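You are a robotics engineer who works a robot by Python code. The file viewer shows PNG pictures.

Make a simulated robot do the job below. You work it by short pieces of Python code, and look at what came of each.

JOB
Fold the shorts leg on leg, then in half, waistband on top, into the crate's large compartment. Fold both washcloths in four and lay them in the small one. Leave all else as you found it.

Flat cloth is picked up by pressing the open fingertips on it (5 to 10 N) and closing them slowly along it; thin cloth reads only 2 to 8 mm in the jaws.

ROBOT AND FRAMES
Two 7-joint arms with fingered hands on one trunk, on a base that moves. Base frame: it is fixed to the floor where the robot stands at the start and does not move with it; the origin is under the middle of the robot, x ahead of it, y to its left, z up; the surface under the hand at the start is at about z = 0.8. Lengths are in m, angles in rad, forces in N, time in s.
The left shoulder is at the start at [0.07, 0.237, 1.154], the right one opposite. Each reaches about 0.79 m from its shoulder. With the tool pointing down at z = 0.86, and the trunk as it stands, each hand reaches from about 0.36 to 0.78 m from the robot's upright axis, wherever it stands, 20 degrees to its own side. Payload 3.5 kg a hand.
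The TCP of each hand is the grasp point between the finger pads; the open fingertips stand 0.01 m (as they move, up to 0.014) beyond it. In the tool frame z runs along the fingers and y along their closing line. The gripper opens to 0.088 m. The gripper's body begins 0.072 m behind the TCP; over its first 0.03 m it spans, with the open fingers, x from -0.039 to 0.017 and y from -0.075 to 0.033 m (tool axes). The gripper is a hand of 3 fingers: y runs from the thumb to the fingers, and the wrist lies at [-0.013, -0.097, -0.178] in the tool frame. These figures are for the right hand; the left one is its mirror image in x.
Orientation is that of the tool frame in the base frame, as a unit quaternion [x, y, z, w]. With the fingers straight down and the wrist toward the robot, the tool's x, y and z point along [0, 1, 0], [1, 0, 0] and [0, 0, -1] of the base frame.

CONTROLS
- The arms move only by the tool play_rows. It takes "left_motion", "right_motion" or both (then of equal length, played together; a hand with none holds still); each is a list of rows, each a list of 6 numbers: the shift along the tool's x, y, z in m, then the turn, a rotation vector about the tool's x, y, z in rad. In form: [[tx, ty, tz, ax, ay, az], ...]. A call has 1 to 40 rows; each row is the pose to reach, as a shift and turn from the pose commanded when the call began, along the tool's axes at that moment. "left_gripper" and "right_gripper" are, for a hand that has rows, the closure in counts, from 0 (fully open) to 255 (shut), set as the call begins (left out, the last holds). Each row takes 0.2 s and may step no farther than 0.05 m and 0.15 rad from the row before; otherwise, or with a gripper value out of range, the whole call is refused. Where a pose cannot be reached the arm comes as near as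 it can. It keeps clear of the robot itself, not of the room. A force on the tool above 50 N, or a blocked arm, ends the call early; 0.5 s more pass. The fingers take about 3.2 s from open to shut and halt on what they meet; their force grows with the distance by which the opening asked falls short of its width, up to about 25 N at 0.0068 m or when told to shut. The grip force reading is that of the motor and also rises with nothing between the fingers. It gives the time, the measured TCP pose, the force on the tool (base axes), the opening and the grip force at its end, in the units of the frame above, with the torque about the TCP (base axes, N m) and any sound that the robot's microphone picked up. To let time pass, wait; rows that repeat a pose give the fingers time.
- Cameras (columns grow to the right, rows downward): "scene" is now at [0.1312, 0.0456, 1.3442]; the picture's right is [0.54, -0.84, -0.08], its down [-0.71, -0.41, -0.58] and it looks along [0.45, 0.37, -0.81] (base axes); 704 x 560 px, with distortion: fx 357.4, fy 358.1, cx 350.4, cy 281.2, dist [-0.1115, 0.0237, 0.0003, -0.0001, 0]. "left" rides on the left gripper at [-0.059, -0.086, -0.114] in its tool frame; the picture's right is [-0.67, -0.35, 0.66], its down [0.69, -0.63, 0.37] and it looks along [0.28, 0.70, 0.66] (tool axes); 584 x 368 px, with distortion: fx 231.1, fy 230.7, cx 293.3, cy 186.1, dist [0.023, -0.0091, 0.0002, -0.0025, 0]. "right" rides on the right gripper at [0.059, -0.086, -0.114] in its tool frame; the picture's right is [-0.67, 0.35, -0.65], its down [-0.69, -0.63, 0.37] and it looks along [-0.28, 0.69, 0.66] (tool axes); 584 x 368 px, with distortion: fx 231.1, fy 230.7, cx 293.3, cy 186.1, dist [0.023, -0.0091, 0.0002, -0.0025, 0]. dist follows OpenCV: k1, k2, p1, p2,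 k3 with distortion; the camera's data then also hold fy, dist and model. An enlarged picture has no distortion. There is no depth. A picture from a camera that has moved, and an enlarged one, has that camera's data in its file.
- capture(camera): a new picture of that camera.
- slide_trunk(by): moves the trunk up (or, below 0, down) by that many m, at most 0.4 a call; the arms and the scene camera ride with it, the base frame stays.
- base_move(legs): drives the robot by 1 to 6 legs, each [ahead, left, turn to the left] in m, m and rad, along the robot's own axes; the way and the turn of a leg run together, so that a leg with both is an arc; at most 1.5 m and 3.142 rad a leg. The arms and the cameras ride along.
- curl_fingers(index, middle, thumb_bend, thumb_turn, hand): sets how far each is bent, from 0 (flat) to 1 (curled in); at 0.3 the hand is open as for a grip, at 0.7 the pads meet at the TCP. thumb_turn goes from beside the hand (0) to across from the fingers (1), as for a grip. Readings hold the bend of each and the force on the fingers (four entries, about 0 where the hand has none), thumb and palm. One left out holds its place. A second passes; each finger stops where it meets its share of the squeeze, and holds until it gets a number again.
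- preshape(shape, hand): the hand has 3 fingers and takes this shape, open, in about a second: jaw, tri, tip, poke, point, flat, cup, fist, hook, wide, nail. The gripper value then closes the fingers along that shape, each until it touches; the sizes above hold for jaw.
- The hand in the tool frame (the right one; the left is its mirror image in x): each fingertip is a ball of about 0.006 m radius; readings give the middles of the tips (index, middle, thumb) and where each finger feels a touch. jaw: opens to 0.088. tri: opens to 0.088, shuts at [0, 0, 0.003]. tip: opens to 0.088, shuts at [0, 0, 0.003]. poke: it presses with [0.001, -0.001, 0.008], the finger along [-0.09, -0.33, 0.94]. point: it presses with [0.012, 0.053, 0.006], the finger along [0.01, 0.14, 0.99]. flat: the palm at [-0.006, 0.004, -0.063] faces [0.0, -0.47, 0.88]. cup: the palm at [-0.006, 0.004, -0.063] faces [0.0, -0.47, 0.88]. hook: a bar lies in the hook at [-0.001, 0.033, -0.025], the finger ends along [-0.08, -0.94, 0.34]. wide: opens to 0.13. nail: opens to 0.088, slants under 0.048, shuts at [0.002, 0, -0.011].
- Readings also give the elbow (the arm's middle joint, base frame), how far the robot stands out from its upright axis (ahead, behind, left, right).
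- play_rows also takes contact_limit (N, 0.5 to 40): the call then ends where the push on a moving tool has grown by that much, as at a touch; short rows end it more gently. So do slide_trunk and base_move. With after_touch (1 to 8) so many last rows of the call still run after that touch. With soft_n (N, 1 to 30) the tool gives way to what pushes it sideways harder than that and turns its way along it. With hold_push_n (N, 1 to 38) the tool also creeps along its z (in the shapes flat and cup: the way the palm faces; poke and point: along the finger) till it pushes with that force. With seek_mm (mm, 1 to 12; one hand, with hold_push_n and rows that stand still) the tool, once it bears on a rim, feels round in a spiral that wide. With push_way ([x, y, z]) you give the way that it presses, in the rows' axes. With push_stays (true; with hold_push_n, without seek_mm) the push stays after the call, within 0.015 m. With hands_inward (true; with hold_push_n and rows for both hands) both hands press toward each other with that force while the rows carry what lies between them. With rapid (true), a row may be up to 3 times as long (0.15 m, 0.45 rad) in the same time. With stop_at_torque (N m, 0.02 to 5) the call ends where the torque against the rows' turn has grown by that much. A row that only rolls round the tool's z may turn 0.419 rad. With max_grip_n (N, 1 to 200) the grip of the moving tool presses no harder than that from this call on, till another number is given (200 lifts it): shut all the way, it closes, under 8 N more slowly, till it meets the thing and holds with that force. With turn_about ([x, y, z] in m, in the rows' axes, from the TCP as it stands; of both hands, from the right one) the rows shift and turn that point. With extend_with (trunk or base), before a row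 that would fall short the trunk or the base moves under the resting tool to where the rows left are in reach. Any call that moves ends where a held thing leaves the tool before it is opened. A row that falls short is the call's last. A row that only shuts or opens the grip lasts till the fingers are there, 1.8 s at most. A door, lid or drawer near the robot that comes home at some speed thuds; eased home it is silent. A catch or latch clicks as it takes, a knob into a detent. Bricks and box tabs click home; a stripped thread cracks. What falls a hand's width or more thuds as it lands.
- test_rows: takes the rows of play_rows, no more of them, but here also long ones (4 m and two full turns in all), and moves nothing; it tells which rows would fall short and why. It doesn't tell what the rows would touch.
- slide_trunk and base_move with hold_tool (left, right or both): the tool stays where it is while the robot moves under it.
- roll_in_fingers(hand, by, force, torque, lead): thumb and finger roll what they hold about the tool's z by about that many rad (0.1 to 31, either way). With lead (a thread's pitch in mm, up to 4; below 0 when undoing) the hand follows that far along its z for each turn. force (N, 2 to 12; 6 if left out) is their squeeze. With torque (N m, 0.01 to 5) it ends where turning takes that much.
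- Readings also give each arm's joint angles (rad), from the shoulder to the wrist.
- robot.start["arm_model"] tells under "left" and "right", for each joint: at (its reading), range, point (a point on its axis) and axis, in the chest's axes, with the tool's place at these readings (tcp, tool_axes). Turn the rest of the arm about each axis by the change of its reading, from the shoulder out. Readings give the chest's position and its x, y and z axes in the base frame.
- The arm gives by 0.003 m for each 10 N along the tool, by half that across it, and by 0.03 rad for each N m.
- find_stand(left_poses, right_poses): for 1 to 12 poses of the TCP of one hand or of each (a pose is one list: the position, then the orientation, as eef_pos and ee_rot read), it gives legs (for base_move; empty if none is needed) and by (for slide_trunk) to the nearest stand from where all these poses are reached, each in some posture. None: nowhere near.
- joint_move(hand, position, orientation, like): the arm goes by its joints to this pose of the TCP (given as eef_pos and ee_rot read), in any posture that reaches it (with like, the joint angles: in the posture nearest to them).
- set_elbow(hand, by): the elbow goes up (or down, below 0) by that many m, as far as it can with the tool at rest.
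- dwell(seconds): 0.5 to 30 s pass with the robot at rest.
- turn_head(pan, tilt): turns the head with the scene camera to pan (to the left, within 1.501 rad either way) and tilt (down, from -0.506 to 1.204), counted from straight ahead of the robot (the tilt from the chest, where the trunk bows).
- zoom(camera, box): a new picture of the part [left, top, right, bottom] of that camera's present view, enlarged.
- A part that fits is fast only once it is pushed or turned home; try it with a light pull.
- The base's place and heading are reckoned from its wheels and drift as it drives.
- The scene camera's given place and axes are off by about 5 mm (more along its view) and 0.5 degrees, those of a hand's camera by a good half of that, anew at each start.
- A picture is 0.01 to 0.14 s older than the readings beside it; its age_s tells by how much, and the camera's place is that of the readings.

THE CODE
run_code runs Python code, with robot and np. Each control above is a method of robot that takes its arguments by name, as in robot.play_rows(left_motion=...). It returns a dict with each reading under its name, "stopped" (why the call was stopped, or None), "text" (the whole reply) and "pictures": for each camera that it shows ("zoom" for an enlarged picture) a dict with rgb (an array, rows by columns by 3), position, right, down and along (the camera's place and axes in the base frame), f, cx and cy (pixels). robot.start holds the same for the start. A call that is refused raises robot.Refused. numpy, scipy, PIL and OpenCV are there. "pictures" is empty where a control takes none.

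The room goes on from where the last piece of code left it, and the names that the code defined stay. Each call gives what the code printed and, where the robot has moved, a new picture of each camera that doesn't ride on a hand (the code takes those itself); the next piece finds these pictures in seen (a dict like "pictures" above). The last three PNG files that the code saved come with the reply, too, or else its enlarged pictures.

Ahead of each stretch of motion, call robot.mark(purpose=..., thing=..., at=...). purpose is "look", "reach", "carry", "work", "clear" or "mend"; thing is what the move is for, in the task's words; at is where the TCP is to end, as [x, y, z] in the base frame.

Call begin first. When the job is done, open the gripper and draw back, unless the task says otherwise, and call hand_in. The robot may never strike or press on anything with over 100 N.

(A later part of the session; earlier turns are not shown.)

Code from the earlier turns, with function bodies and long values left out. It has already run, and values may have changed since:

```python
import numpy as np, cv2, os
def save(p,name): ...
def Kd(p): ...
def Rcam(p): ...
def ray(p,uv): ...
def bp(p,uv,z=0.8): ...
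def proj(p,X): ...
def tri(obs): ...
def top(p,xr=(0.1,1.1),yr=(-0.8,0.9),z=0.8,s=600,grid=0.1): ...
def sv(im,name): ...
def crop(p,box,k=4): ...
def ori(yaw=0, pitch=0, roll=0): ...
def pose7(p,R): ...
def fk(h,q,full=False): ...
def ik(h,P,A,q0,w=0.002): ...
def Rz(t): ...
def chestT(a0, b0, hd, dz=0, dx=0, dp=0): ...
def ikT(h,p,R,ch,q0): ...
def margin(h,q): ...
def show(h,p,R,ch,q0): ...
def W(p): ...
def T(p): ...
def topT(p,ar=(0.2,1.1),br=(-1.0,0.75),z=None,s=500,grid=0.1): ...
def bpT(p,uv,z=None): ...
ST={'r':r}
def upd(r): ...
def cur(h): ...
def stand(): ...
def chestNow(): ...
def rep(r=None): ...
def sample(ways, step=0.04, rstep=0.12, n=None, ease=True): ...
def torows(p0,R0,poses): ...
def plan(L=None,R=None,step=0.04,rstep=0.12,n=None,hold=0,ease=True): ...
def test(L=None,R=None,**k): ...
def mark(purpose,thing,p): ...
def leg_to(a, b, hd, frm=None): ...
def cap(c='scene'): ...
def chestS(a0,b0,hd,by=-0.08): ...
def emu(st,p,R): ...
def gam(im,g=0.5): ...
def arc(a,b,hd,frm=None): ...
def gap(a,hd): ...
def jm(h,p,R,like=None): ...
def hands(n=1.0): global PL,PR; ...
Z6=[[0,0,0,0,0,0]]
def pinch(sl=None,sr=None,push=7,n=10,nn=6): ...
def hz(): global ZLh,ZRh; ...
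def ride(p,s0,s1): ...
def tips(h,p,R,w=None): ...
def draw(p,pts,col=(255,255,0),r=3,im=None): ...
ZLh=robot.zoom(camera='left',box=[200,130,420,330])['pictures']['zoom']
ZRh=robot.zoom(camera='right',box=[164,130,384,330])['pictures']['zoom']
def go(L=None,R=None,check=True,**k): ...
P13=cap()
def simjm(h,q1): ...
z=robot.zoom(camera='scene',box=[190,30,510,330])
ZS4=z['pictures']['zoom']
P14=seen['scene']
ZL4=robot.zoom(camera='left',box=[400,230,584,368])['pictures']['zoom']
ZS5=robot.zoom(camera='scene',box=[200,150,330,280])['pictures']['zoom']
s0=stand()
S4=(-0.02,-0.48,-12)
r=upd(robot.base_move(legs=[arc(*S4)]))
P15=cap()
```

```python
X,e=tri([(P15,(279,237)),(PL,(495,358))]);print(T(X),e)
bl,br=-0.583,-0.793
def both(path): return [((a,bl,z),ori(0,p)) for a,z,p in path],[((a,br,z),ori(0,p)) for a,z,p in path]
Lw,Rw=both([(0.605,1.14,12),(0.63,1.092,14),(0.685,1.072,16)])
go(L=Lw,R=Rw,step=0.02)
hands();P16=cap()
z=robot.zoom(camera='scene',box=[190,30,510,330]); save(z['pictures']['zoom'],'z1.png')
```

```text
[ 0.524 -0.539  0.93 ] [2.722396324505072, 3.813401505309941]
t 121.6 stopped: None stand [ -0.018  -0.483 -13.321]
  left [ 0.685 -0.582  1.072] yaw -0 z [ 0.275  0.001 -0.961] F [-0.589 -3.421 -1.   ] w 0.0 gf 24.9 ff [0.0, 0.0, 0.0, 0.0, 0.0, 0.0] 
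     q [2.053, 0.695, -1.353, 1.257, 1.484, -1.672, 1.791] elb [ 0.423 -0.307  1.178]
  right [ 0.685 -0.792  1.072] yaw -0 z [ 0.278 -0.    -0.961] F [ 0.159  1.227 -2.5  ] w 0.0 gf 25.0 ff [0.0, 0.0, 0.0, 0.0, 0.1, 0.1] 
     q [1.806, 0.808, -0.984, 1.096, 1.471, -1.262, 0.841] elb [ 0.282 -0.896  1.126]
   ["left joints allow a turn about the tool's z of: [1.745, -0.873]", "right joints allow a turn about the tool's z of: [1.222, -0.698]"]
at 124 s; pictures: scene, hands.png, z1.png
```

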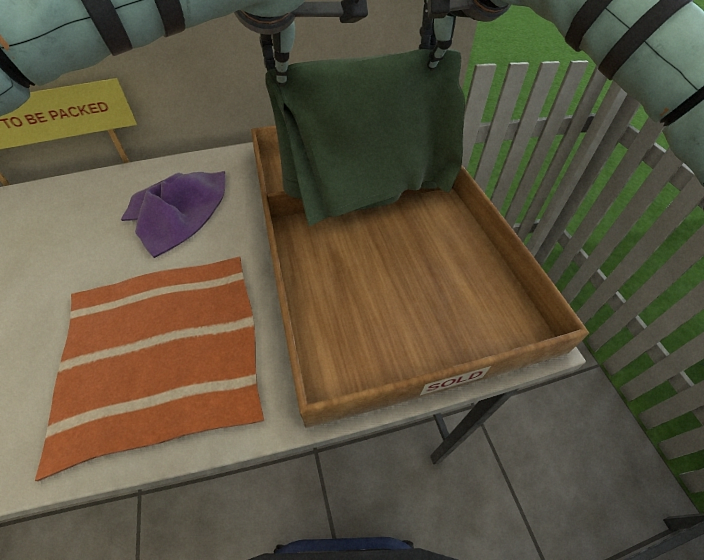

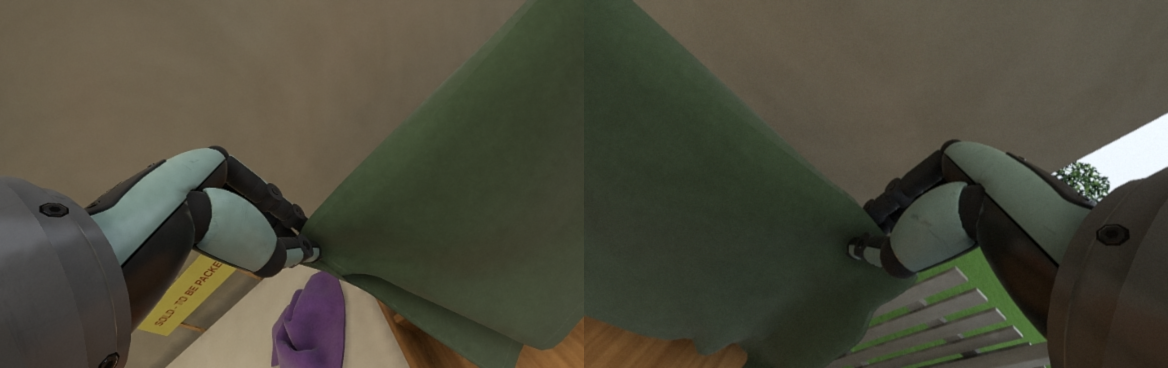

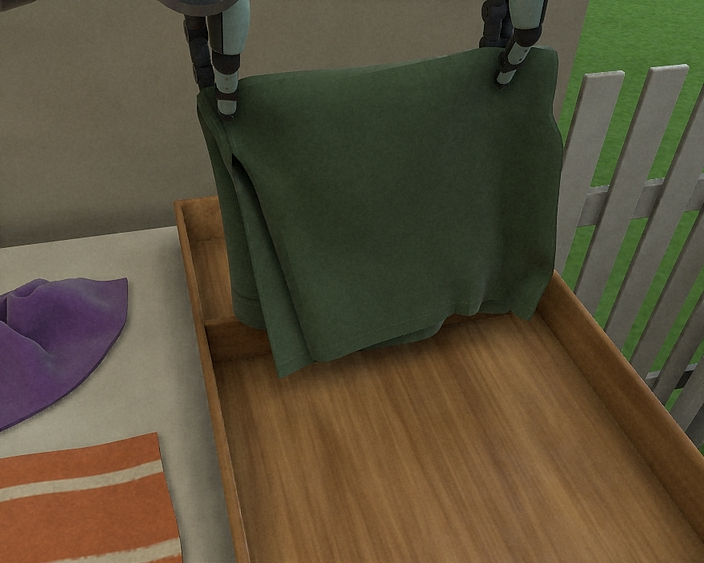

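```python
Lw,Rw=both([(0.675,1.053,16),(0.64,1.036,16),(0.595,1.01,16),(0.535,0.955,16),(0.475,0.895,16)])
go(L=Lw,R=Rw,step=0.018)
hands();P16=cap()
z=robot.zoom(camera='scene',box=[240,150,540,400]); save(z['pictures']['zoom'],'z1.png')
sv(topT(P16,(0.25,0.8),(-1.0,-0.45),z=0.81,s=1100,grid=0.05),'top.png')
```

```text
t 128.5 stopped: None stand [ -0.018  -0.483 -13.321]
  left [ 0.474 -0.583  0.895] yaw -0 z [ 0.275  0.001 -0.961] F [-1.673 -2.352 -0.9  ] w 0.0 gf 25.0 ff [0.0, 0.0, 0.0, 0.0, 0.0, 0.0] 
     q [2.025, 0.625, -1.679, 2.087, 1.573, -2.066, 2.901] elb [ 0.428 -0.324  1.156]
  right [ 0.475 -0.794  0.895] yaw -0 z [ 0.277  0.002 -0.961] F [-0.679  1.555 -2.1  ] w 0.0 gf 24.4 ff [0.0, 0.0, 0.0, 0.0, 0.0, 0.0] 
     q [1.248, 1.326, -1.018, 2.225, 0.993, -1.232, 1.548] elb [ 0.138 -1.019  1.059]
   ["left joints allow a turn about the tool's z of: [6.109, 0.0]", "right joints allow a turn about the tool's z of: [0.873, -5.061]"]
at 129 s; pictures: scene, hands.png, z1.png, top.png
```

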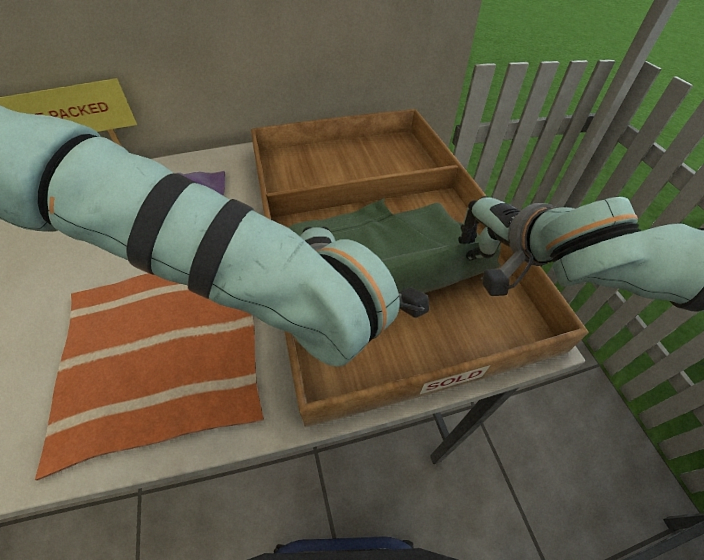

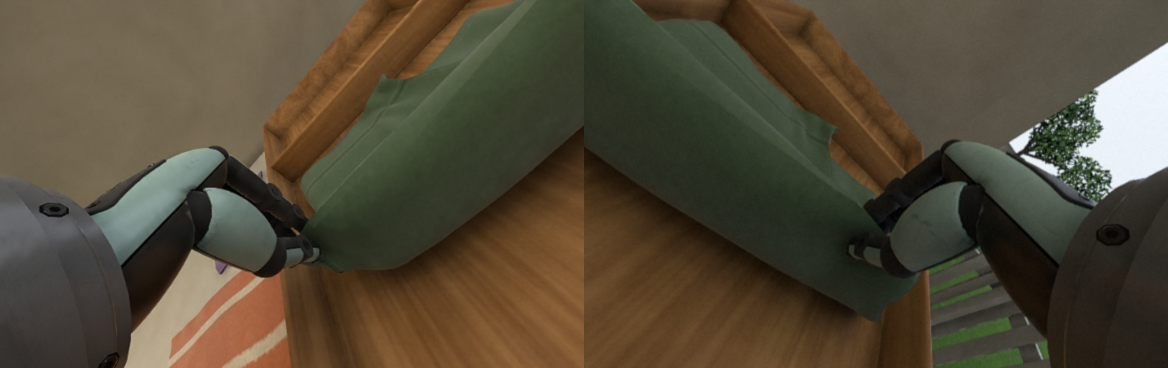

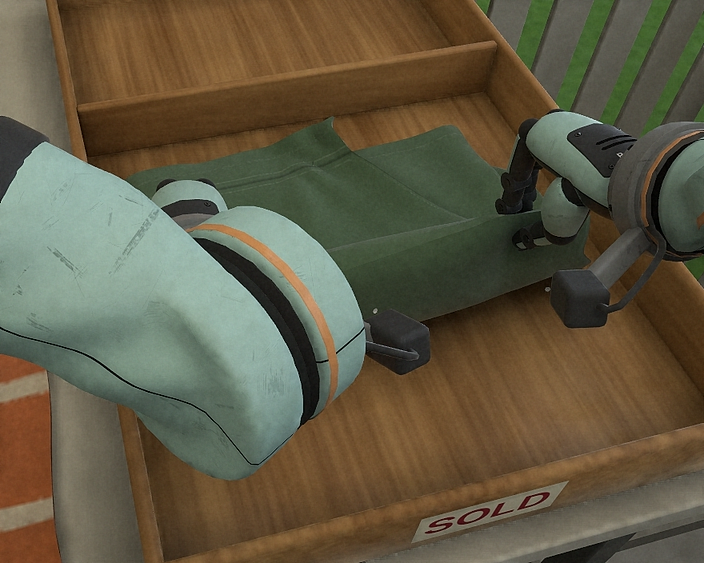

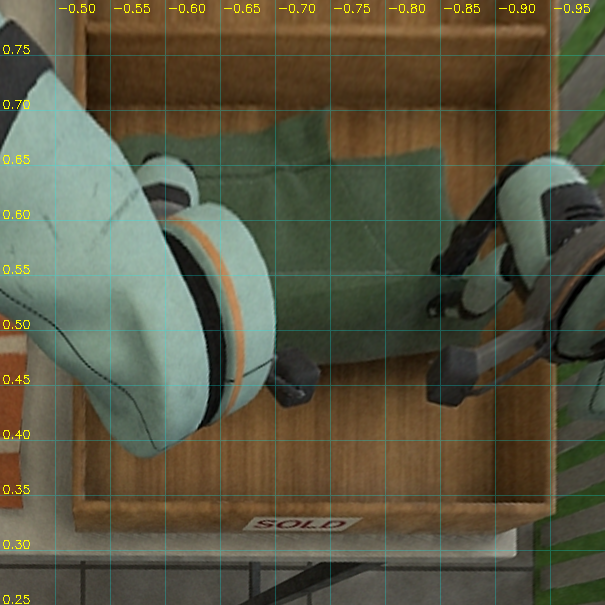

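```python
Lw=[((0.438,bl,0.853),ori(-10,16)),((0.418,bl,0.827),ori(-16,18))]
Rw=[((0.438,br,0.853),ori(0,18)),((0.418,br,0.827),ori(0,22))]
go(L=Lw,R=Rw,step=0.016)
hz();Zg=np.hstack([ZLh['rgb'],ZRh['rgb']])
mark('clear','shorts',(0.43,-0.79,0.93))
go(L=[((0.41,bl,0.832),ori(-16,18))],R=[((0.41,br,0.832),ori(0,22))],n=5,lg=165,rg=165,ease=False)
hz();sv(np.vstack([Zg,np.hstack([ZLh['rgb'],ZRh['rgb']])]),'hz.png')
```

```text
t 130.6 stopped: None stand [ -0.018  -0.483 -13.321]
  left [ 0.417 -0.583  0.829] yaw -16 z [ 0.301 -0.089 -0.949] F [ 0.269 -3.972  4.3  ] w 0.0 gf 24.9 ff [0.0, 0.1, 0.0, 0.1, 0.0, 0.0] 
     q [1.862, 0.56, -1.794, 2.258, 1.216, -2.072, 2.927] elb [ 0.436 -0.329  1.1  ]
  right [ 0.417 -0.792  0.829] yaw 0 z [ 0.373  0.001 -0.928] F [1.175 1.902 2.2  ] w 0.0 gf 24.8 ff [0.0, 0.0, 0.1, 0.0, 0.0, 0.1] 
     q [0.93, 1.368, -1.04, 2.396, 0.489, -1.19, 1.763] elb [ 0.091 -1.029  1.021]
   ["left joints allow a turn about the tool's z of: [3.316, 0.0]", "right joints allow a turn about the tool's z of: [1.047, -0.873]"]
t 132.2 stopped: None stand [ -0.018  -0.483 -13.321]
  left [ 0.411 -0.583  0.83 ] yaw -16 z [ 0.298 -0.086 -0.951] F [-0.775 -3.348 -0.5  ] w 0.0328 gf 0.1 ff [0.0, 0.1, 0.1, 0.0, 0.1, 0.1] 
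     q [1.869, 0.55, -1.791, 2.274, 1.25, -2.101, 2.96] elb [ 0.436 -0.333  1.101]
  right [ 0.411 -0.794  0.831] yaw 0 z [ 0.372 -0.    -0.928] F [ 0.029  1.17  -0.7  ] w 0.0316 gf 0.0 ff [0.0, 0.0, 0.0, 0.0, 0.0, 0.0] 
     q [0.918, 1.389, -1.033, 2.423, 0.489, -1.194, 1.772] elb [ 0.086 -1.031  1.025]
   ["left joints allow a turn about the tool's z of: [3.142, 0.0]", "right joints allow a turn about the tool's z of: [1.047, -0.873]"]
at 132 s; pictures: scene, hz.png
```

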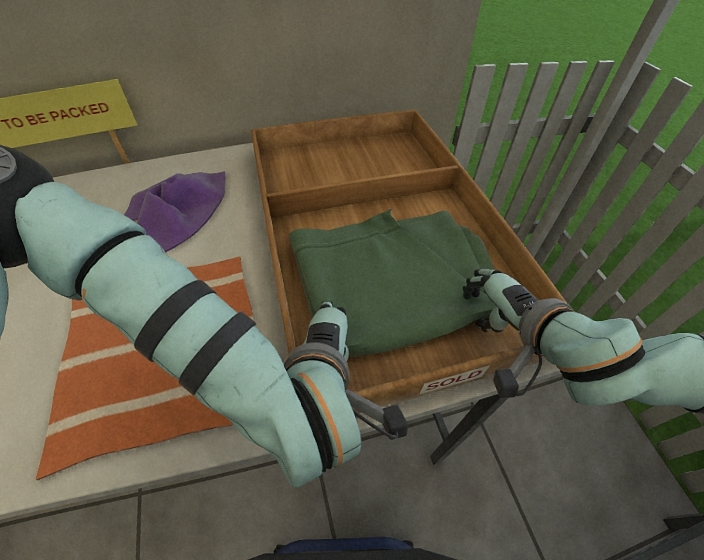

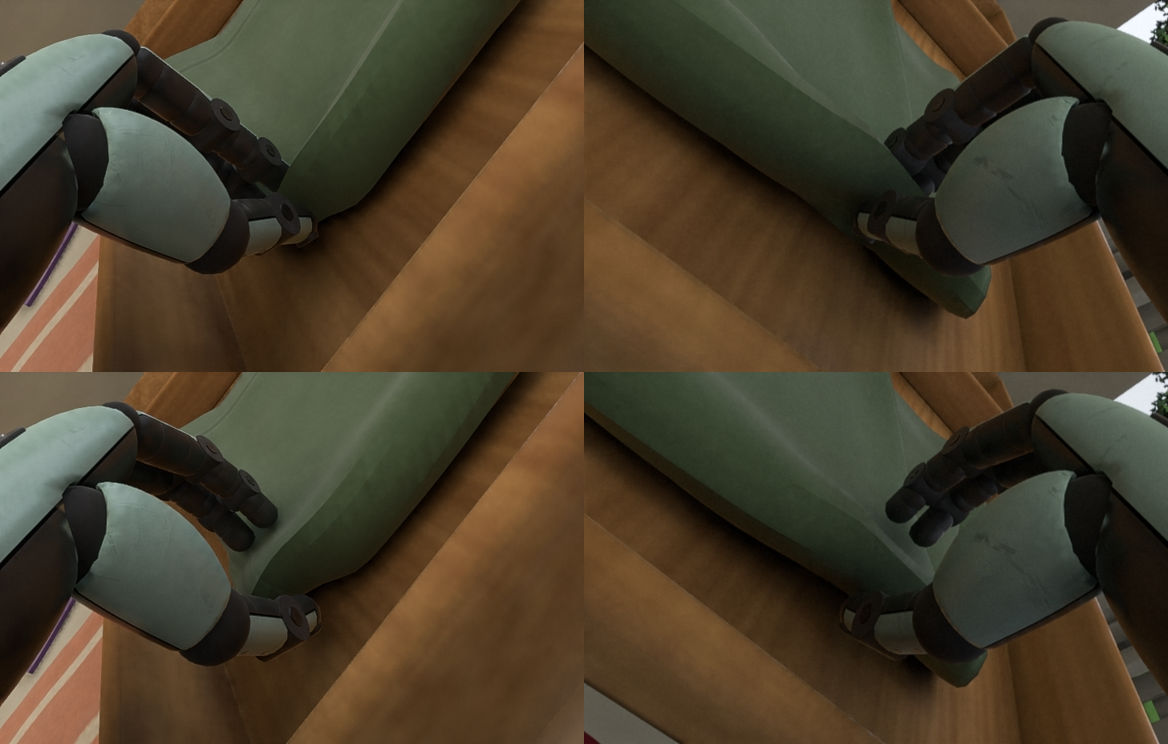

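```python
S5=(-0.03,-0.41,11)
s0=stand();dy=s0[2]-S5[2]
tL=ride((0.478,-0.215,0.95),S5,s0);tR=ride((0.478,-0.44,0.95),S5,s0);print(tL,tR,dy)
go(L=[((0.402,bl,0.87),ori(-20,16)),((0.44,-0.56,0.93),ori(-23,8)),(tL,ori(dy,0))],R=[((0.40,br,0.87),ori(-4,20)),((0.43,-0.77,0.93),ori(-14,10)),(tR,ori(dy,0))],lg=110,rg=110,step=0.035)
mark('reach','orange washcloth',(0.478,-0.44,0.815))
r=upd(robot.base_move(legs=[arc(*S5)]));rep()
P17=cap();hands()
sv(topT(P17,(0.25,1.0),(-0.95,-0.05),z=0.805,s=900,grid=0.05),'top.png')
```

```text
[ 0.525 -0.515  0.95 ] [ 0.433 -0.72   0.95 ] -24.32129508865539
t 135.0 stopped: None stand [ -0.018  -0.483 -13.321]
  left [ 0.527 -0.515  0.95 ] yaw -24 z [-0.002 -0.001 -1.   ] F [-2.409 -0.667 -0.2  ] w 0.0484 gf 0.1 ff [0.1, 0.1, 0.0, 0.0, 0.0, 0.0] 
     q [1.897, 1.107, -1.414, 2.049, 1.597, -1.452, 1.716] elb [ 0.411 -0.178  1.157]
  right [ 0.432 -0.719  0.95 ] yaw -24 z [ 0.001 -0.002 -1.   ] F [-0.421 -0.801 -0.5  ] w 0.0478 gf 0.1 ff [0.0, 0.1, 0.0, 0.1, 0.1, 0.1] 
     q [1.693, 1.058, -1.131, 2.218, 1.813, -2.112, 2.395] elb [ 0.232 -0.958  1.112]
   ["left joints allow a turn about the tool's z of: [2.094, -1.745]", "right joints allow a turn about the tool's z of: [1.396, -2.443]"]
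t 136.8 stopped: None stand [-0.035 -0.41  11.259]
  left [ 0.476 -0.211  0.949] yaw 1 z [-0.004 -0.001 -1.   ] F [ 0.627 -1.964 -1.2  ] w 0.0484 gf 0.2 ff [0.1, 0.0, 0.1, 0.0, 0.0, 0.1] 
     q [1.899, 1.103, -1.415, 2.047, 1.599, -1.456, 1.716] elb [0.229 0.047 1.157]
  right [ 0.478 -0.435  0.949] yaw 1 z [ 0.001 -0.002 -1.   ] F [-0.332 -0.299 -1.2  ] w 0.0478 gf 0.1 ff [0.0, 0.0, 0.0, 0.0, 0.1, 0.0] 
     q [1.693, 1.056, -1.131, 2.218, 1.815, -2.112, 2.395] elb [ 0.396 -0.734  1.112]
at 137 s; pictures: scene, hands.png, top.png
```

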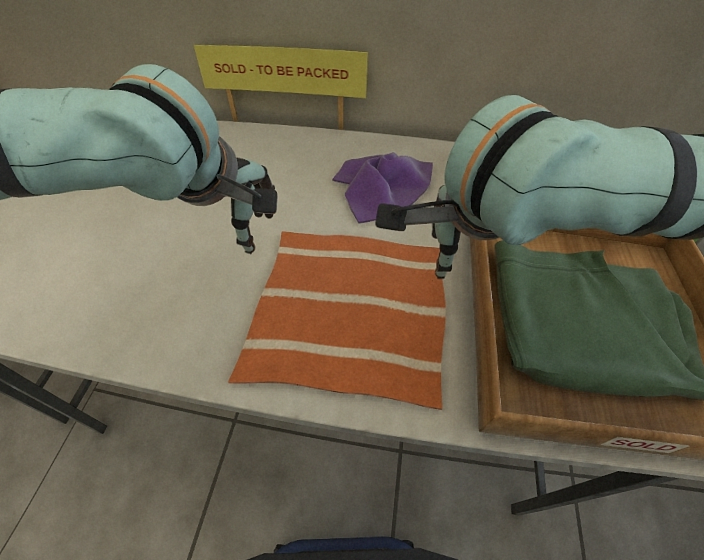

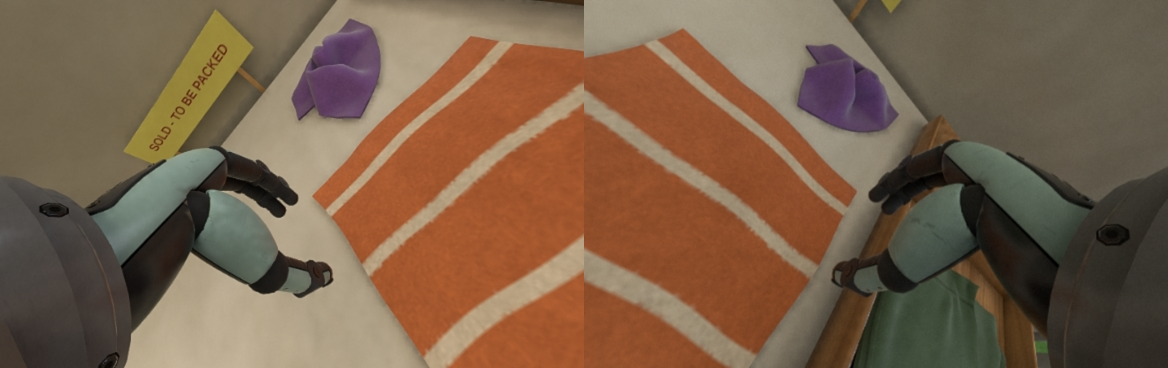

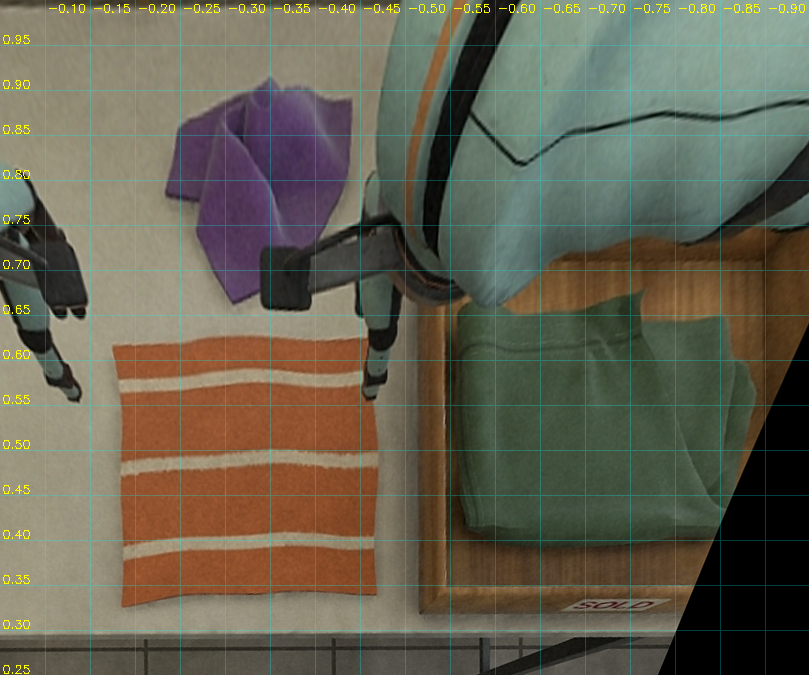

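```python
print(bpT(PL,[(313,197),(470,36)],0.803),bpT(PR,[(100,29),(270,191)],0.803))
o0=ori(2)
gl=np.array([0.474,-0.216]);gr=np.array([0.483,-0.434])
go(L=[((*gl,0.826),o0)],R=[((*gr,0.826),o0)],step=0.035,quiet=True)
r=upd(robot.play_rows(left_motion=Z6*6,right_motion=Z6*6,hold_push_n=7));rep()
pinch(0.0,0.0,push=7,n=10)
hz();Zg=np.hstack([ZLh['rgb'],ZRh['rgb']])
mark('work','orange washcloth',(0.44,-0.434,0.825))
go(L=[((*gl,0.89),ori(2,3)),((gl[0]+0.03,gl[1],0.975),ori(2,12))],R=[((*gr,0.89),ori(2,3)),((gr[0]+0.025,gr[1],0.975),ori(2,12))],step=0.022)
hz();sv(np.vstack([Zg,np.hstack([ZLh['rgb'],ZRh['rgb']])]),'hz.png');hands()
```

```text
[[ 0.614 -0.174  0.803]
 [ 0.629 -0.454  0.803]] [[ 0.616 -0.177  0.803]
 [ 0.621 -0.457  0.803]]
t 140.7 stopped: None stand [-0.035 -0.41  11.259]
  left [ 0.474 -0.215  0.813] yaw 2 z [ 0.003  0.002 -1.   ] F [-0.835 -2.68   3.8  ] w 0.0484 gf 0.1 ff [0.0, 0.1, 0.1, 0.2, 0.0, 0.0] 
     q [1.613, 0.972, -1.506, 2.026, 1.168, -1.368, 1.864] elb [0.249 0.041 1.073]
  right [ 0.482 -0.433  0.812] yaw 2 z [-0.    -0.003 -1.   ] F [-0.13  -0.057  2.9  ] w 0.0481 gf 0.0 ff [0.0, 0.0, 0.0, 0.0, 0.0, 0.0] 
     q [1.367, 0.944, -1.241, 2.164, 1.318, -1.941, 2.318] elb [ 0.393 -0.735  1.015]
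   ["left joints allow a turn about the tool's z of: [2.793, -0.873]", "right joints allow a turn about the tool's z of: [0.524, -3.316]"]
t 145.5 stopped: None stand [-0.035 -0.41  11.259]
  left [ 0.474 -0.215  0.815] yaw 2 z [ 0.003 -0.    -1.   ] F [-1.317 -2.813  7.3  ] w 0.0 gf 25.0 ff [0.0, 0.0, 0.0, 0.1, 0.0, 0.1] 
     q [1.613, 0.974, -1.503, 2.023, 1.173, -1.367, 1.859] elb [0.249 0.041 1.073]
  right [ 0.482 -0.432  0.813] yaw 2 z [ 0.  0. -1.] F [-1.506  0.268  7.   ] w 0.0 gf 24.8 ff [0.0, 0.1, 0.0, 0.1, 0.0, 0.0] 
     q [1.365, 0.946, -1.237, 2.162, 1.311, -1.929, 2.302] elb [ 0.393 -0.735  1.015]
   ["left joints allow a turn about the tool's z of: [2.793, -0.873]", "right joints allow a turn about the tool's z of: [0.349, -5.585]"]
t 148.0 stopped: None stand [-0.035 -0.41  11.259]
  left [ 0.504 -0.216  0.972] yaw 2 z [ 0.206  0.012 -0.978] F [ 2.119 -5.556 -1.8  ] w 0.0 gf 24.3 ff [0.0, 0.0, 0.1, 0.1, 0.0, 0.0] 
     q [1.855, 1.079, -1.354, 2.073, 1.368, -1.494, 1.836] elb [0.234 0.045 1.147]
  right [ 0.508 -0.434  0.972] yaw 2 z [ 0.208  0.008 -0.978] F [-1.324  0.734 -1.1  ] w 0.0 gf 24.9 ff [0.0, 0.0, 0.0, 0.0, 0.0, 0.0] 
     q [1.681, 1.066, -1.124, 2.236, 1.606, -2.117, 2.361] elb [ 0.395 -0.738  1.11 ]
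   ["left joints allow a turn about the tool's z of: [2.443, -1.745]", "right joints allow a turn about the tool's z of: [0.349, -2.793]"]
at 150 s; pictures: scene, hz.png, hands.png
```

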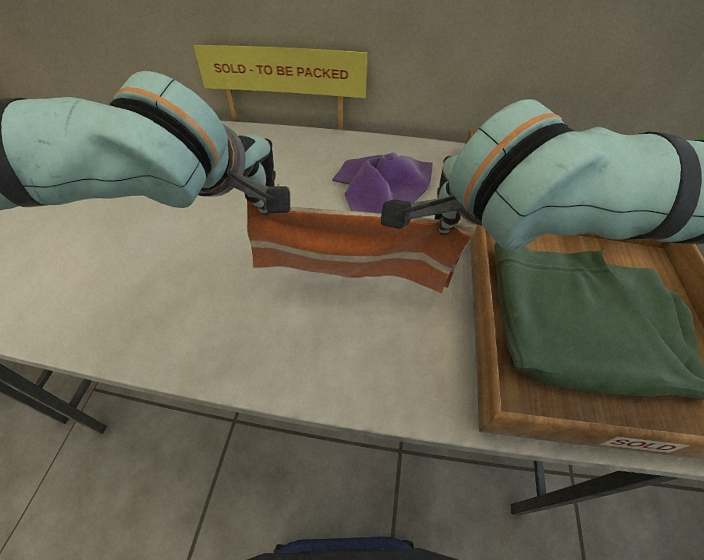

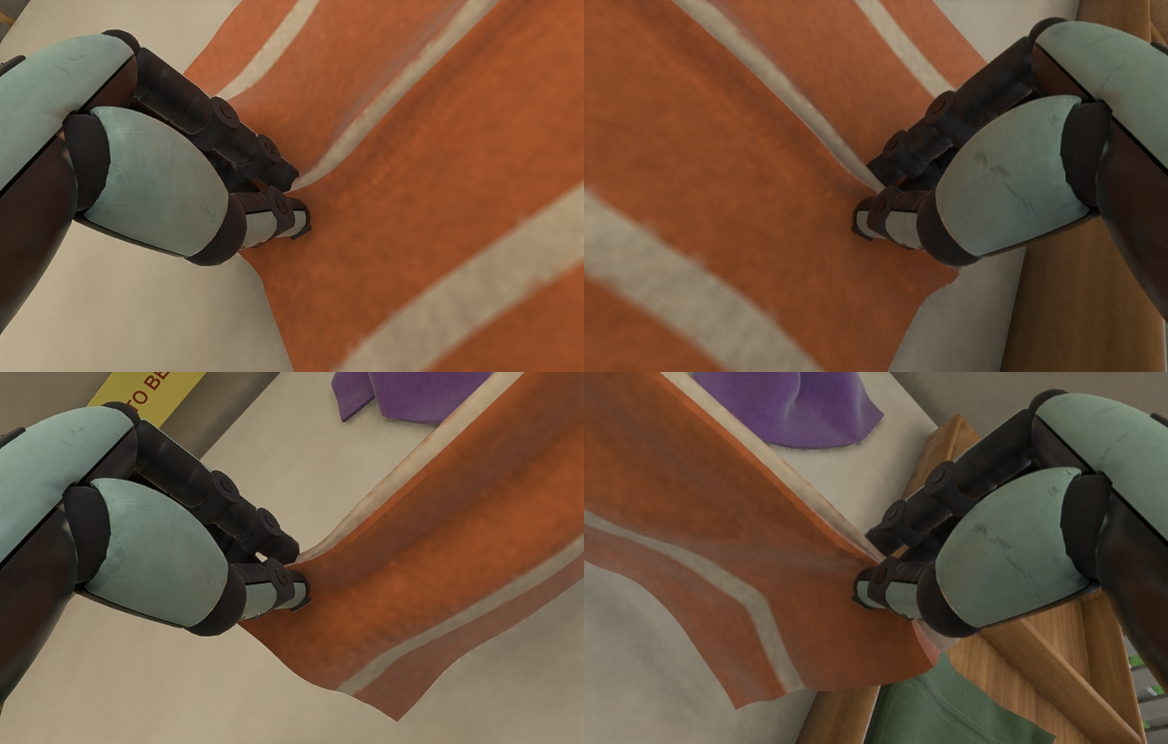

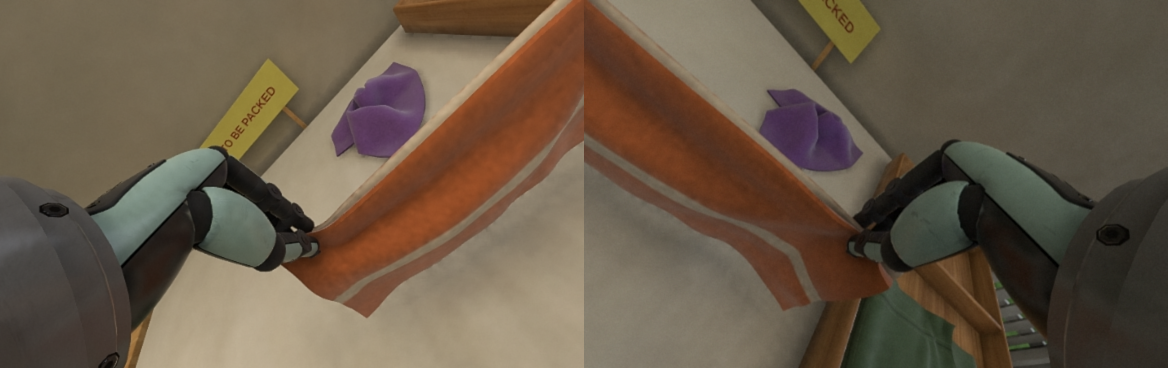

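```python
P18=seen['scene']
for o in [[(P18,(254,268)),(PL,(367,317))],[(P18,(442,293)),(PR,(202,311))]]:
    X,e=tri(o);print(T(X),np.round(e))
z=robot.zoom(camera='scene',box=[230,170,490,320]); save(z['pictures']['zoom'],'z1.png')
```

```text
[ 0.496 -0.171  0.841] [0. 0.]
[ 0.495 -0.457  0.846] [1. 1.]
at 150 s; pictures: z1.png
```

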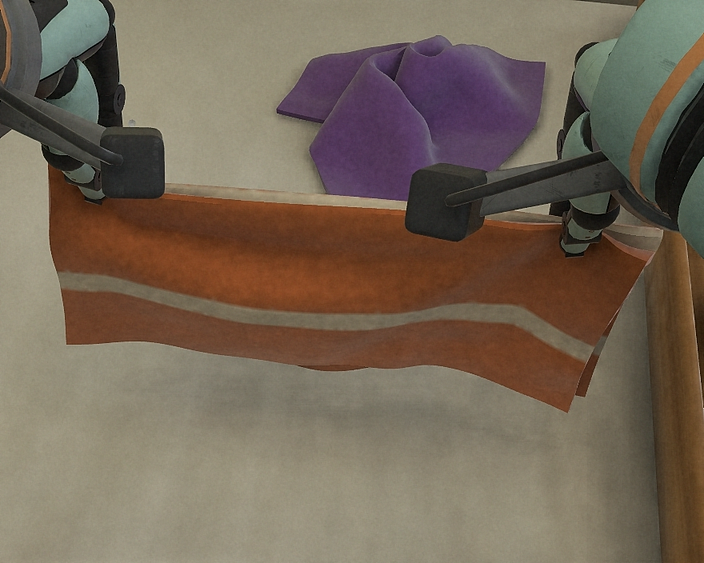

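```python
def both(path,bl,br,y=0): return [((a,bl,z),ori(y,p)) for a,z,p in path],[((a,br,z),ori(y,p)) for a,z,p in path]
bl,br=-0.20,-0.417
Lw,Rw=both([(0.58,0.96,14),(0.625,0.94,16),(0.605,0.921,18),(0.565,0.9,20),(0.515,0.86,22),(0.482,0.832,24),(0.47,0.819,25)],bl,br)
go(L=Lw,R=Rw,step=0.02)
hz();Zg=np.hstack([ZLh['rgb'],ZRh['rgb']])
mark('clear','orange washcloth',(0.45,br,0.9))
Lw,Rw=both([(0.462,0.824,25)],bl,br);go(L=Lw,R=Rw,n=5,lg=165,rg=165,ease=False,quiet=True)
hz();sv(np.vstack([Zg,np.hstack([ZLh['rgb'],ZRh['rgb']])]),'hz.png')
```

```text
t 154.7 stopped: None stand [-0.035 -0.41  11.259]
  left [ 0.47 -0.2   0.82] yaw 0 z [ 0.423 -0.004 -0.906] F [-0.001 -2.47   3.5  ] w 0.0 gf 25.0 ff [0.0, 0.0, 0.1, 0.0, 0.0, 0.0] 
     q [1.319, 1.049, -1.415, 2.236, 0.497, -1.471, 2.08] elb [0.207 0.074 1.015]
  right [ 0.47  -0.417  0.819] yaw 0 z [ 0.418  0.002 -0.909] F [0.142 0.911 0.7  ] w 0.0 gf 25.2 ff [0.0, 0.0, 0.0, 0.0, 0.1, 0.0] 
     q [1.208, 0.773, -1.311, 2.283, 0.969, -2.436, 2.669] elb [ 0.382 -0.707  0.951]
   ["left joints allow a turn about the tool's z of: [4.189, -1.745]", "right joints allow a turn about the tool's z of: [0.175, -2.094]"]
at 156 s; pictures: scene, hz.png
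```

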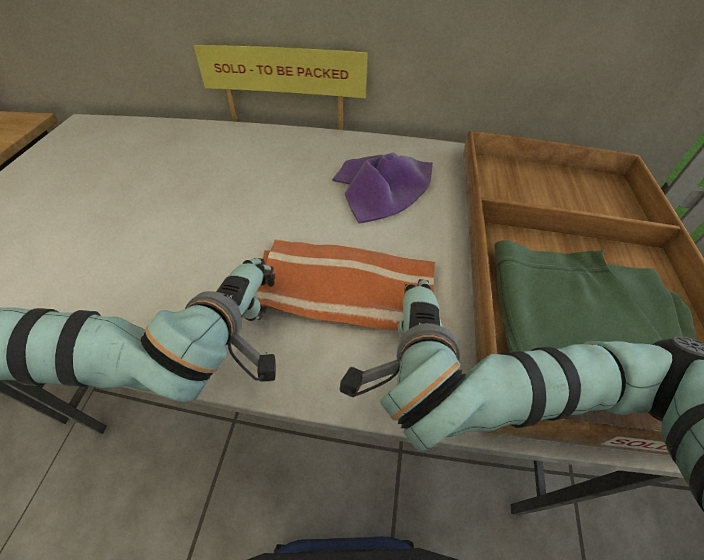

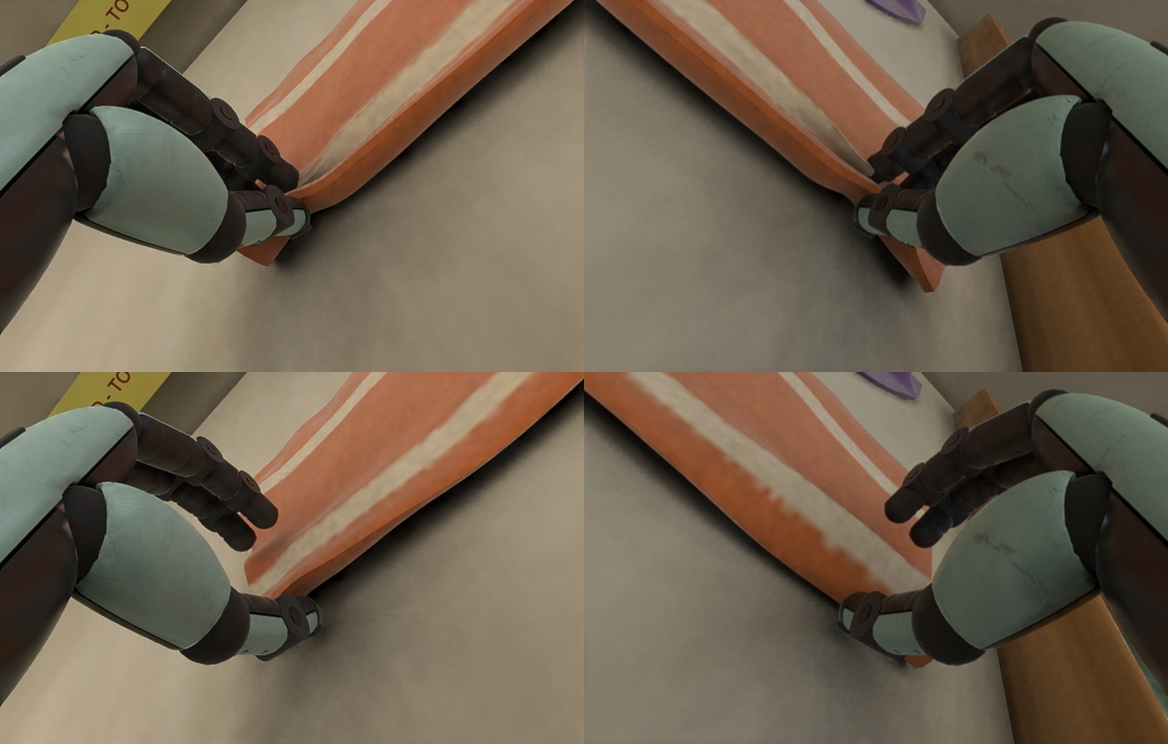

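```python
Lw=[((0.445,-0.20,0.86),ori(0,22)),((0.44,-0.12,0.92),ori(-5,10)),((0.44,-0.03,0.94),ori(-10,0))]
Rw=[((0.445,-0.417,0.86),ori(5,22)),((0.48,-0.38,0.91),ori(45,8)),((0.52,-0.315,0.88),ori(90,0))]
mark('reach','orange washcloth',(0.525,-0.31,0.815))
go(L=Lw,R=Rw,rg=100)
P19=cap();hands()
sv(np.hstack([topT(p,(0.38,0.68),(-0.5,-0.12),z=0.806,s=1800,grid=0.02) for p in (P19,PR)]),'top.png')
```

```text
t 160.4 stopped: None stand [-0.035 -0.41  11.259]
  left [ 0.44  -0.031  0.941] yaw -10 z [ 0.003 -0.001 -1.   ] F [ 0.25 -1.28  0.5 ] w 0.0313 gf 0.0 ff [0.1, 0.1, 0.0, 0.0, 0.0, 0.0] 
     q [1.614, 1.634, -1.292, 2.039, 1.749, -1.035, 0.801] elb [0.086 0.126 1.145]
  right [ 0.52  -0.316  0.88 ] yaw 90 z [ 0.005 -0.007 -1.   ] F [-0.701 -0.692 -0.7  ] w 0.0525 gf 0.0 ff [0.0, 0.0, 0.0, 0.0, 0.0, 0.0] 
     q [1.403, 0.709, -0.881, 1.55, 1.916, -1.41, 0.052] elb [ 0.409 -0.668  1.004]
   ["left joints allow a turn about the tool's z of: [1.571, -1.571]", "right joints allow a turn about the tool's z of: [2.618, -1.396]"]
at 160 s; pictures: scene, hands.png, top.png
```

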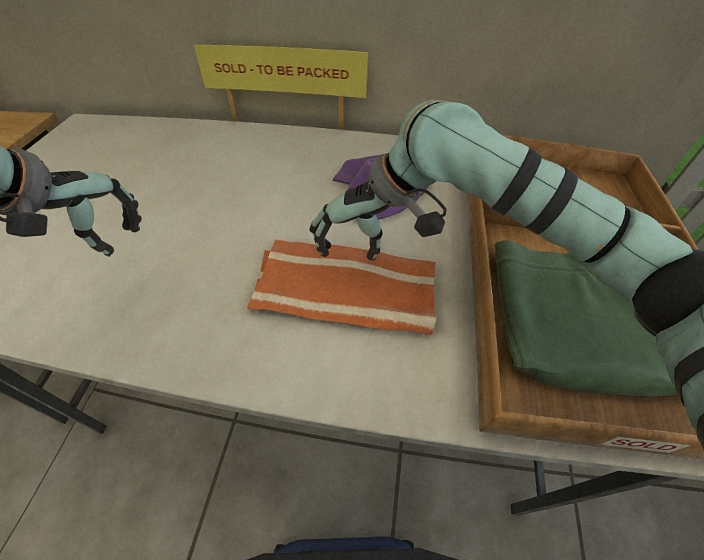

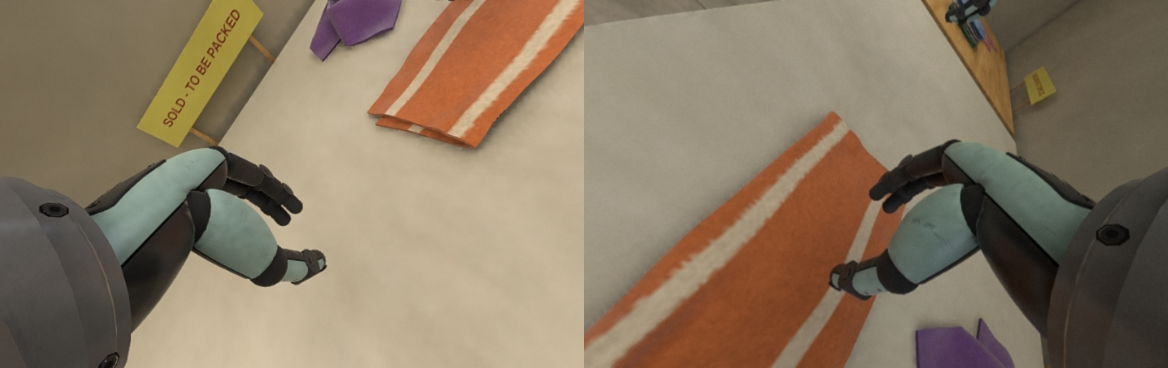

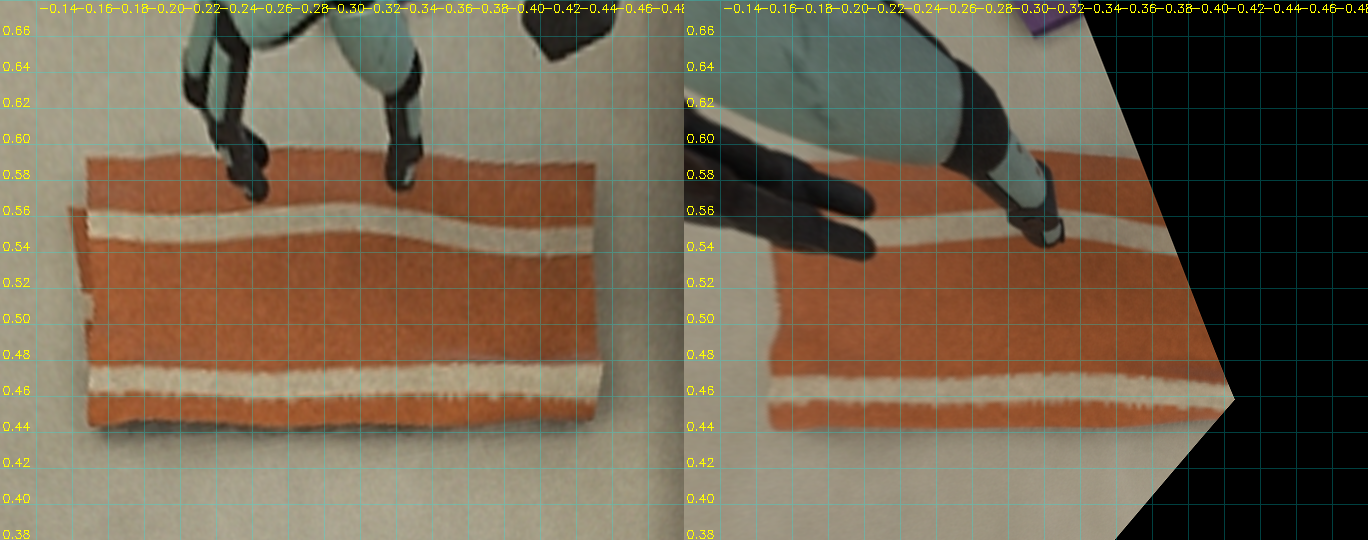

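```python
ZL5=robot.zoom(camera='left',box=[355,70,505,165])['pictures']['zoom'];save(ZL5,'z1.png')
ZS6=robot.zoom(camera='scene',box=[235,225,345,330])['pictures']['zoom'];save(ZS6,'z2.png')
ZS7=robot.zoom(camera='scene',box=[345,235,455,345])['pictures']['zoom'];save(ZS7,'z3.png')
```

```text
at 160 s; pictures: z1.png, z2.png, z3.png
```

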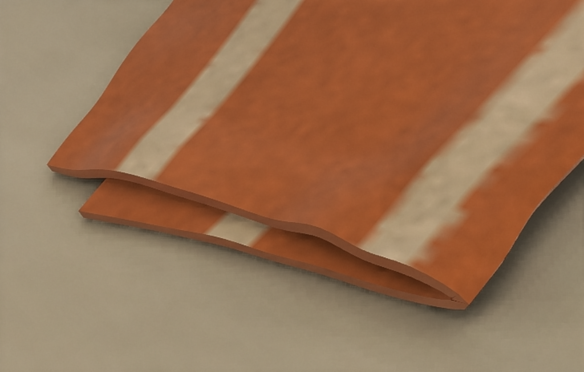

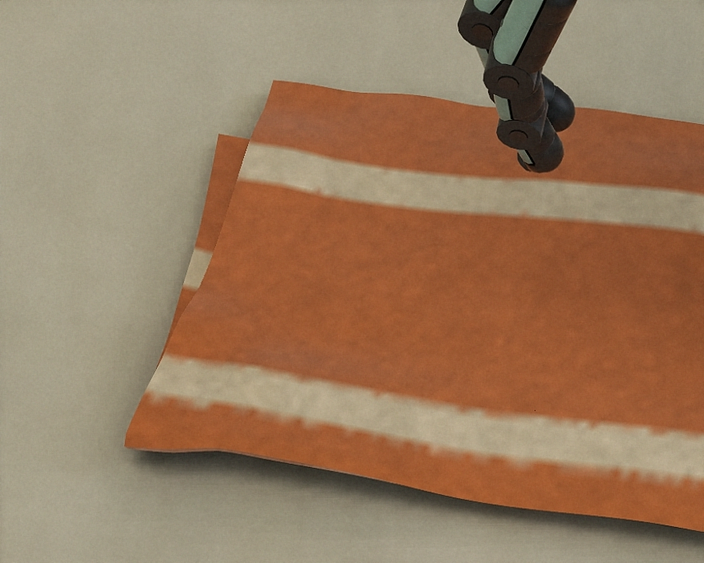

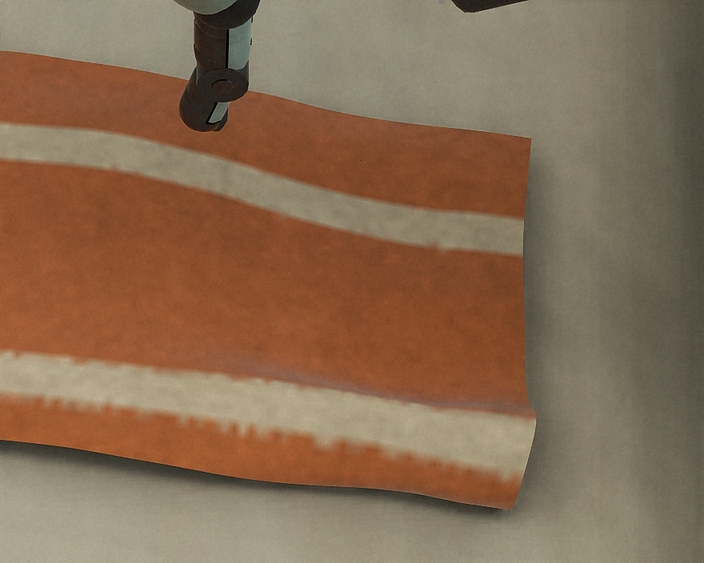

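```python
sv(np.hstack([topT(P19,(0.6,1.05),(-0.98,-0.48),z=zz,s=1200,grid=0.02) for zz in (0.808,0.86)]),'top.png')
qr=np.array(ST['r']['right_joint angles'])
for st in [(0.05,-0.55,42),(0.05,-0.6,48)]:
    ch=chestS(*st);print(st,gap(st[0],st[2]))
    q=qr
    for p,y,pt in [((0.81,-0.555,0.95),85,10),((0.81,-0.69,0.83),85,20),((0.81,-0.875,0.95),85,-10),((0.81,-0.74,0.83),85,-20),((0.81,-0.72,0.95),85,10),((0.81,-0.845,0.83),85,5)]:
        q=show('right',p,ori(y,pt),ch,qr)
        a={'right_motion':torows(*cur('right'),[emu(st,p,ori(y,pt))])}
        print('    ',robot.test_rows(**a)['text'].split('\n')[0][:150])
```

```text
(0.05, -0.55, 42) 0.024845071608949804
right [ 0.81  -0.555  0.95 ] err 0.000 0.00 m 0.40 q [ 0.78  1.42 -0.16  1.1   2.46 -1.61 -0.48] elb [ 0.56 -0.79  1.04] wr [ 0.81 -0.68  1.11]
     every row is in reach
right [ 0.81 -0.69  0.83] err 0.000 0.00 m 0.31 q [ 0.42  1.22  0.3   0.77  2.55 -1.83 -0.9 ] elb [ 0.52 -0.82  0.97] wr [ 0.81 -0.84  0.96]
     every row is in reach
right [ 0.81  -0.875  0.95 ] err 0.008 0.04 m 0.14 q [ 1.06  1.6  -0.4   0.18  2.52 -2.29 -0.95] elb [ 0.55 -0.8   1.11] wr [ 0.8  -0.93  1.14]
     right hand would fall short: row 1 (row 1: the arm is stretched; short by 0.02 m and 0.017 rad; no clear posture reaches the last pose from here; it d
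right [ 0.81 -0.74  0.83] err 0.000 0.00 m 0.37 q [ 0.7   1.6  -0.65  0.95  2.49 -1.57 -0.79] elb [ 0.54 -0.82  1.07] wr [ 0.82 -0.77  1.03]
     every row is in reach
right [ 0.81 -0.72  0.95] err 0.000 0.00 m 0.24 q [ 0.5   1.46  0.29  0.8   2.62 -2.06 -0.58] elb [ 0.53 -0.83  1.04] wr [ 0.81 -0.85  1.11]
     every row is in reach
right [ 0.81  -0.845  0.83 ] err 0.010 0.05 m 0.15 q [ 0.65  1.41  0.06  0.18  2.52 -2.1  -1.15] elb [ 0.55 -0.81  1.03] wr [ 0.8  -0.95  1.  ]
     right hand would fall short: row 1 (row 1: the arm is stretched; short by 0.023 m and 0.017 rad; no clear posture reaches the last pose from here; it 
(0.05, -0.6, 48) 0.030174095385484434
right [ 0.81  -0.555  0.95 ] err 0.000 0.00 m 0.51 q [ 0.61  1.39  0.09  1.17  2.35 -1.63 -0.37] elb [ 0.57 -0.81  1.02] wr [ 0.81 -0.68  1.11]
     every row is in reach
right [ 0.81 -0.69  0.83] err 0.000 0.00 m 0.45 q [ 0.25  1.13  0.58  0.94  2.41 -1.81 -0.79] elb [ 0.52 -0.85  0.94] wr [ 0.81 -0.84  0.96]
     every row is in reach
right [ 0.81  -0.875  0.95 ] err 0.000 0.00 m 0.04 q [ 0.48  1.71 -0.15  0.37  2.82 -2.22 -0.86] elb [ 0.55 -0.84  1.1 ] wr [ 0.82 -0.94  1.14]
     every row is in reach
right [ 0.81 -0.74  0.83] err 0.000 0.00 m 0.17 q [ 0.76  1.78 -0.99  1.08  2.69 -1.34 -0.88] elb [ 0.55 -0.84  1.11] wr [ 0.82 -0.77  1.03]
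     every row is in reach
right [ 0.81 -0.72  0.95] err 0.000 0.00 m 0.41 q [ 0.32  1.34  0.68  0.97  2.46 -2.14 -0.39] elb [ 0.54 -0.85  1.01] wr [ 0.81 -0.85  1.11]
     every row is in reach
right [ 0.81  -0.845  0.83 ] err 0.000 0.00 m 0.12 q [ 0.35  1.44  0.11  0.31  2.74 -2.05 -1.09] elb [ 0.55 -0.84  1.02] wr [ 0.81 -0.96  1.  ]
     every row is in reach
at 160 s; pictures: scene, top.png
```

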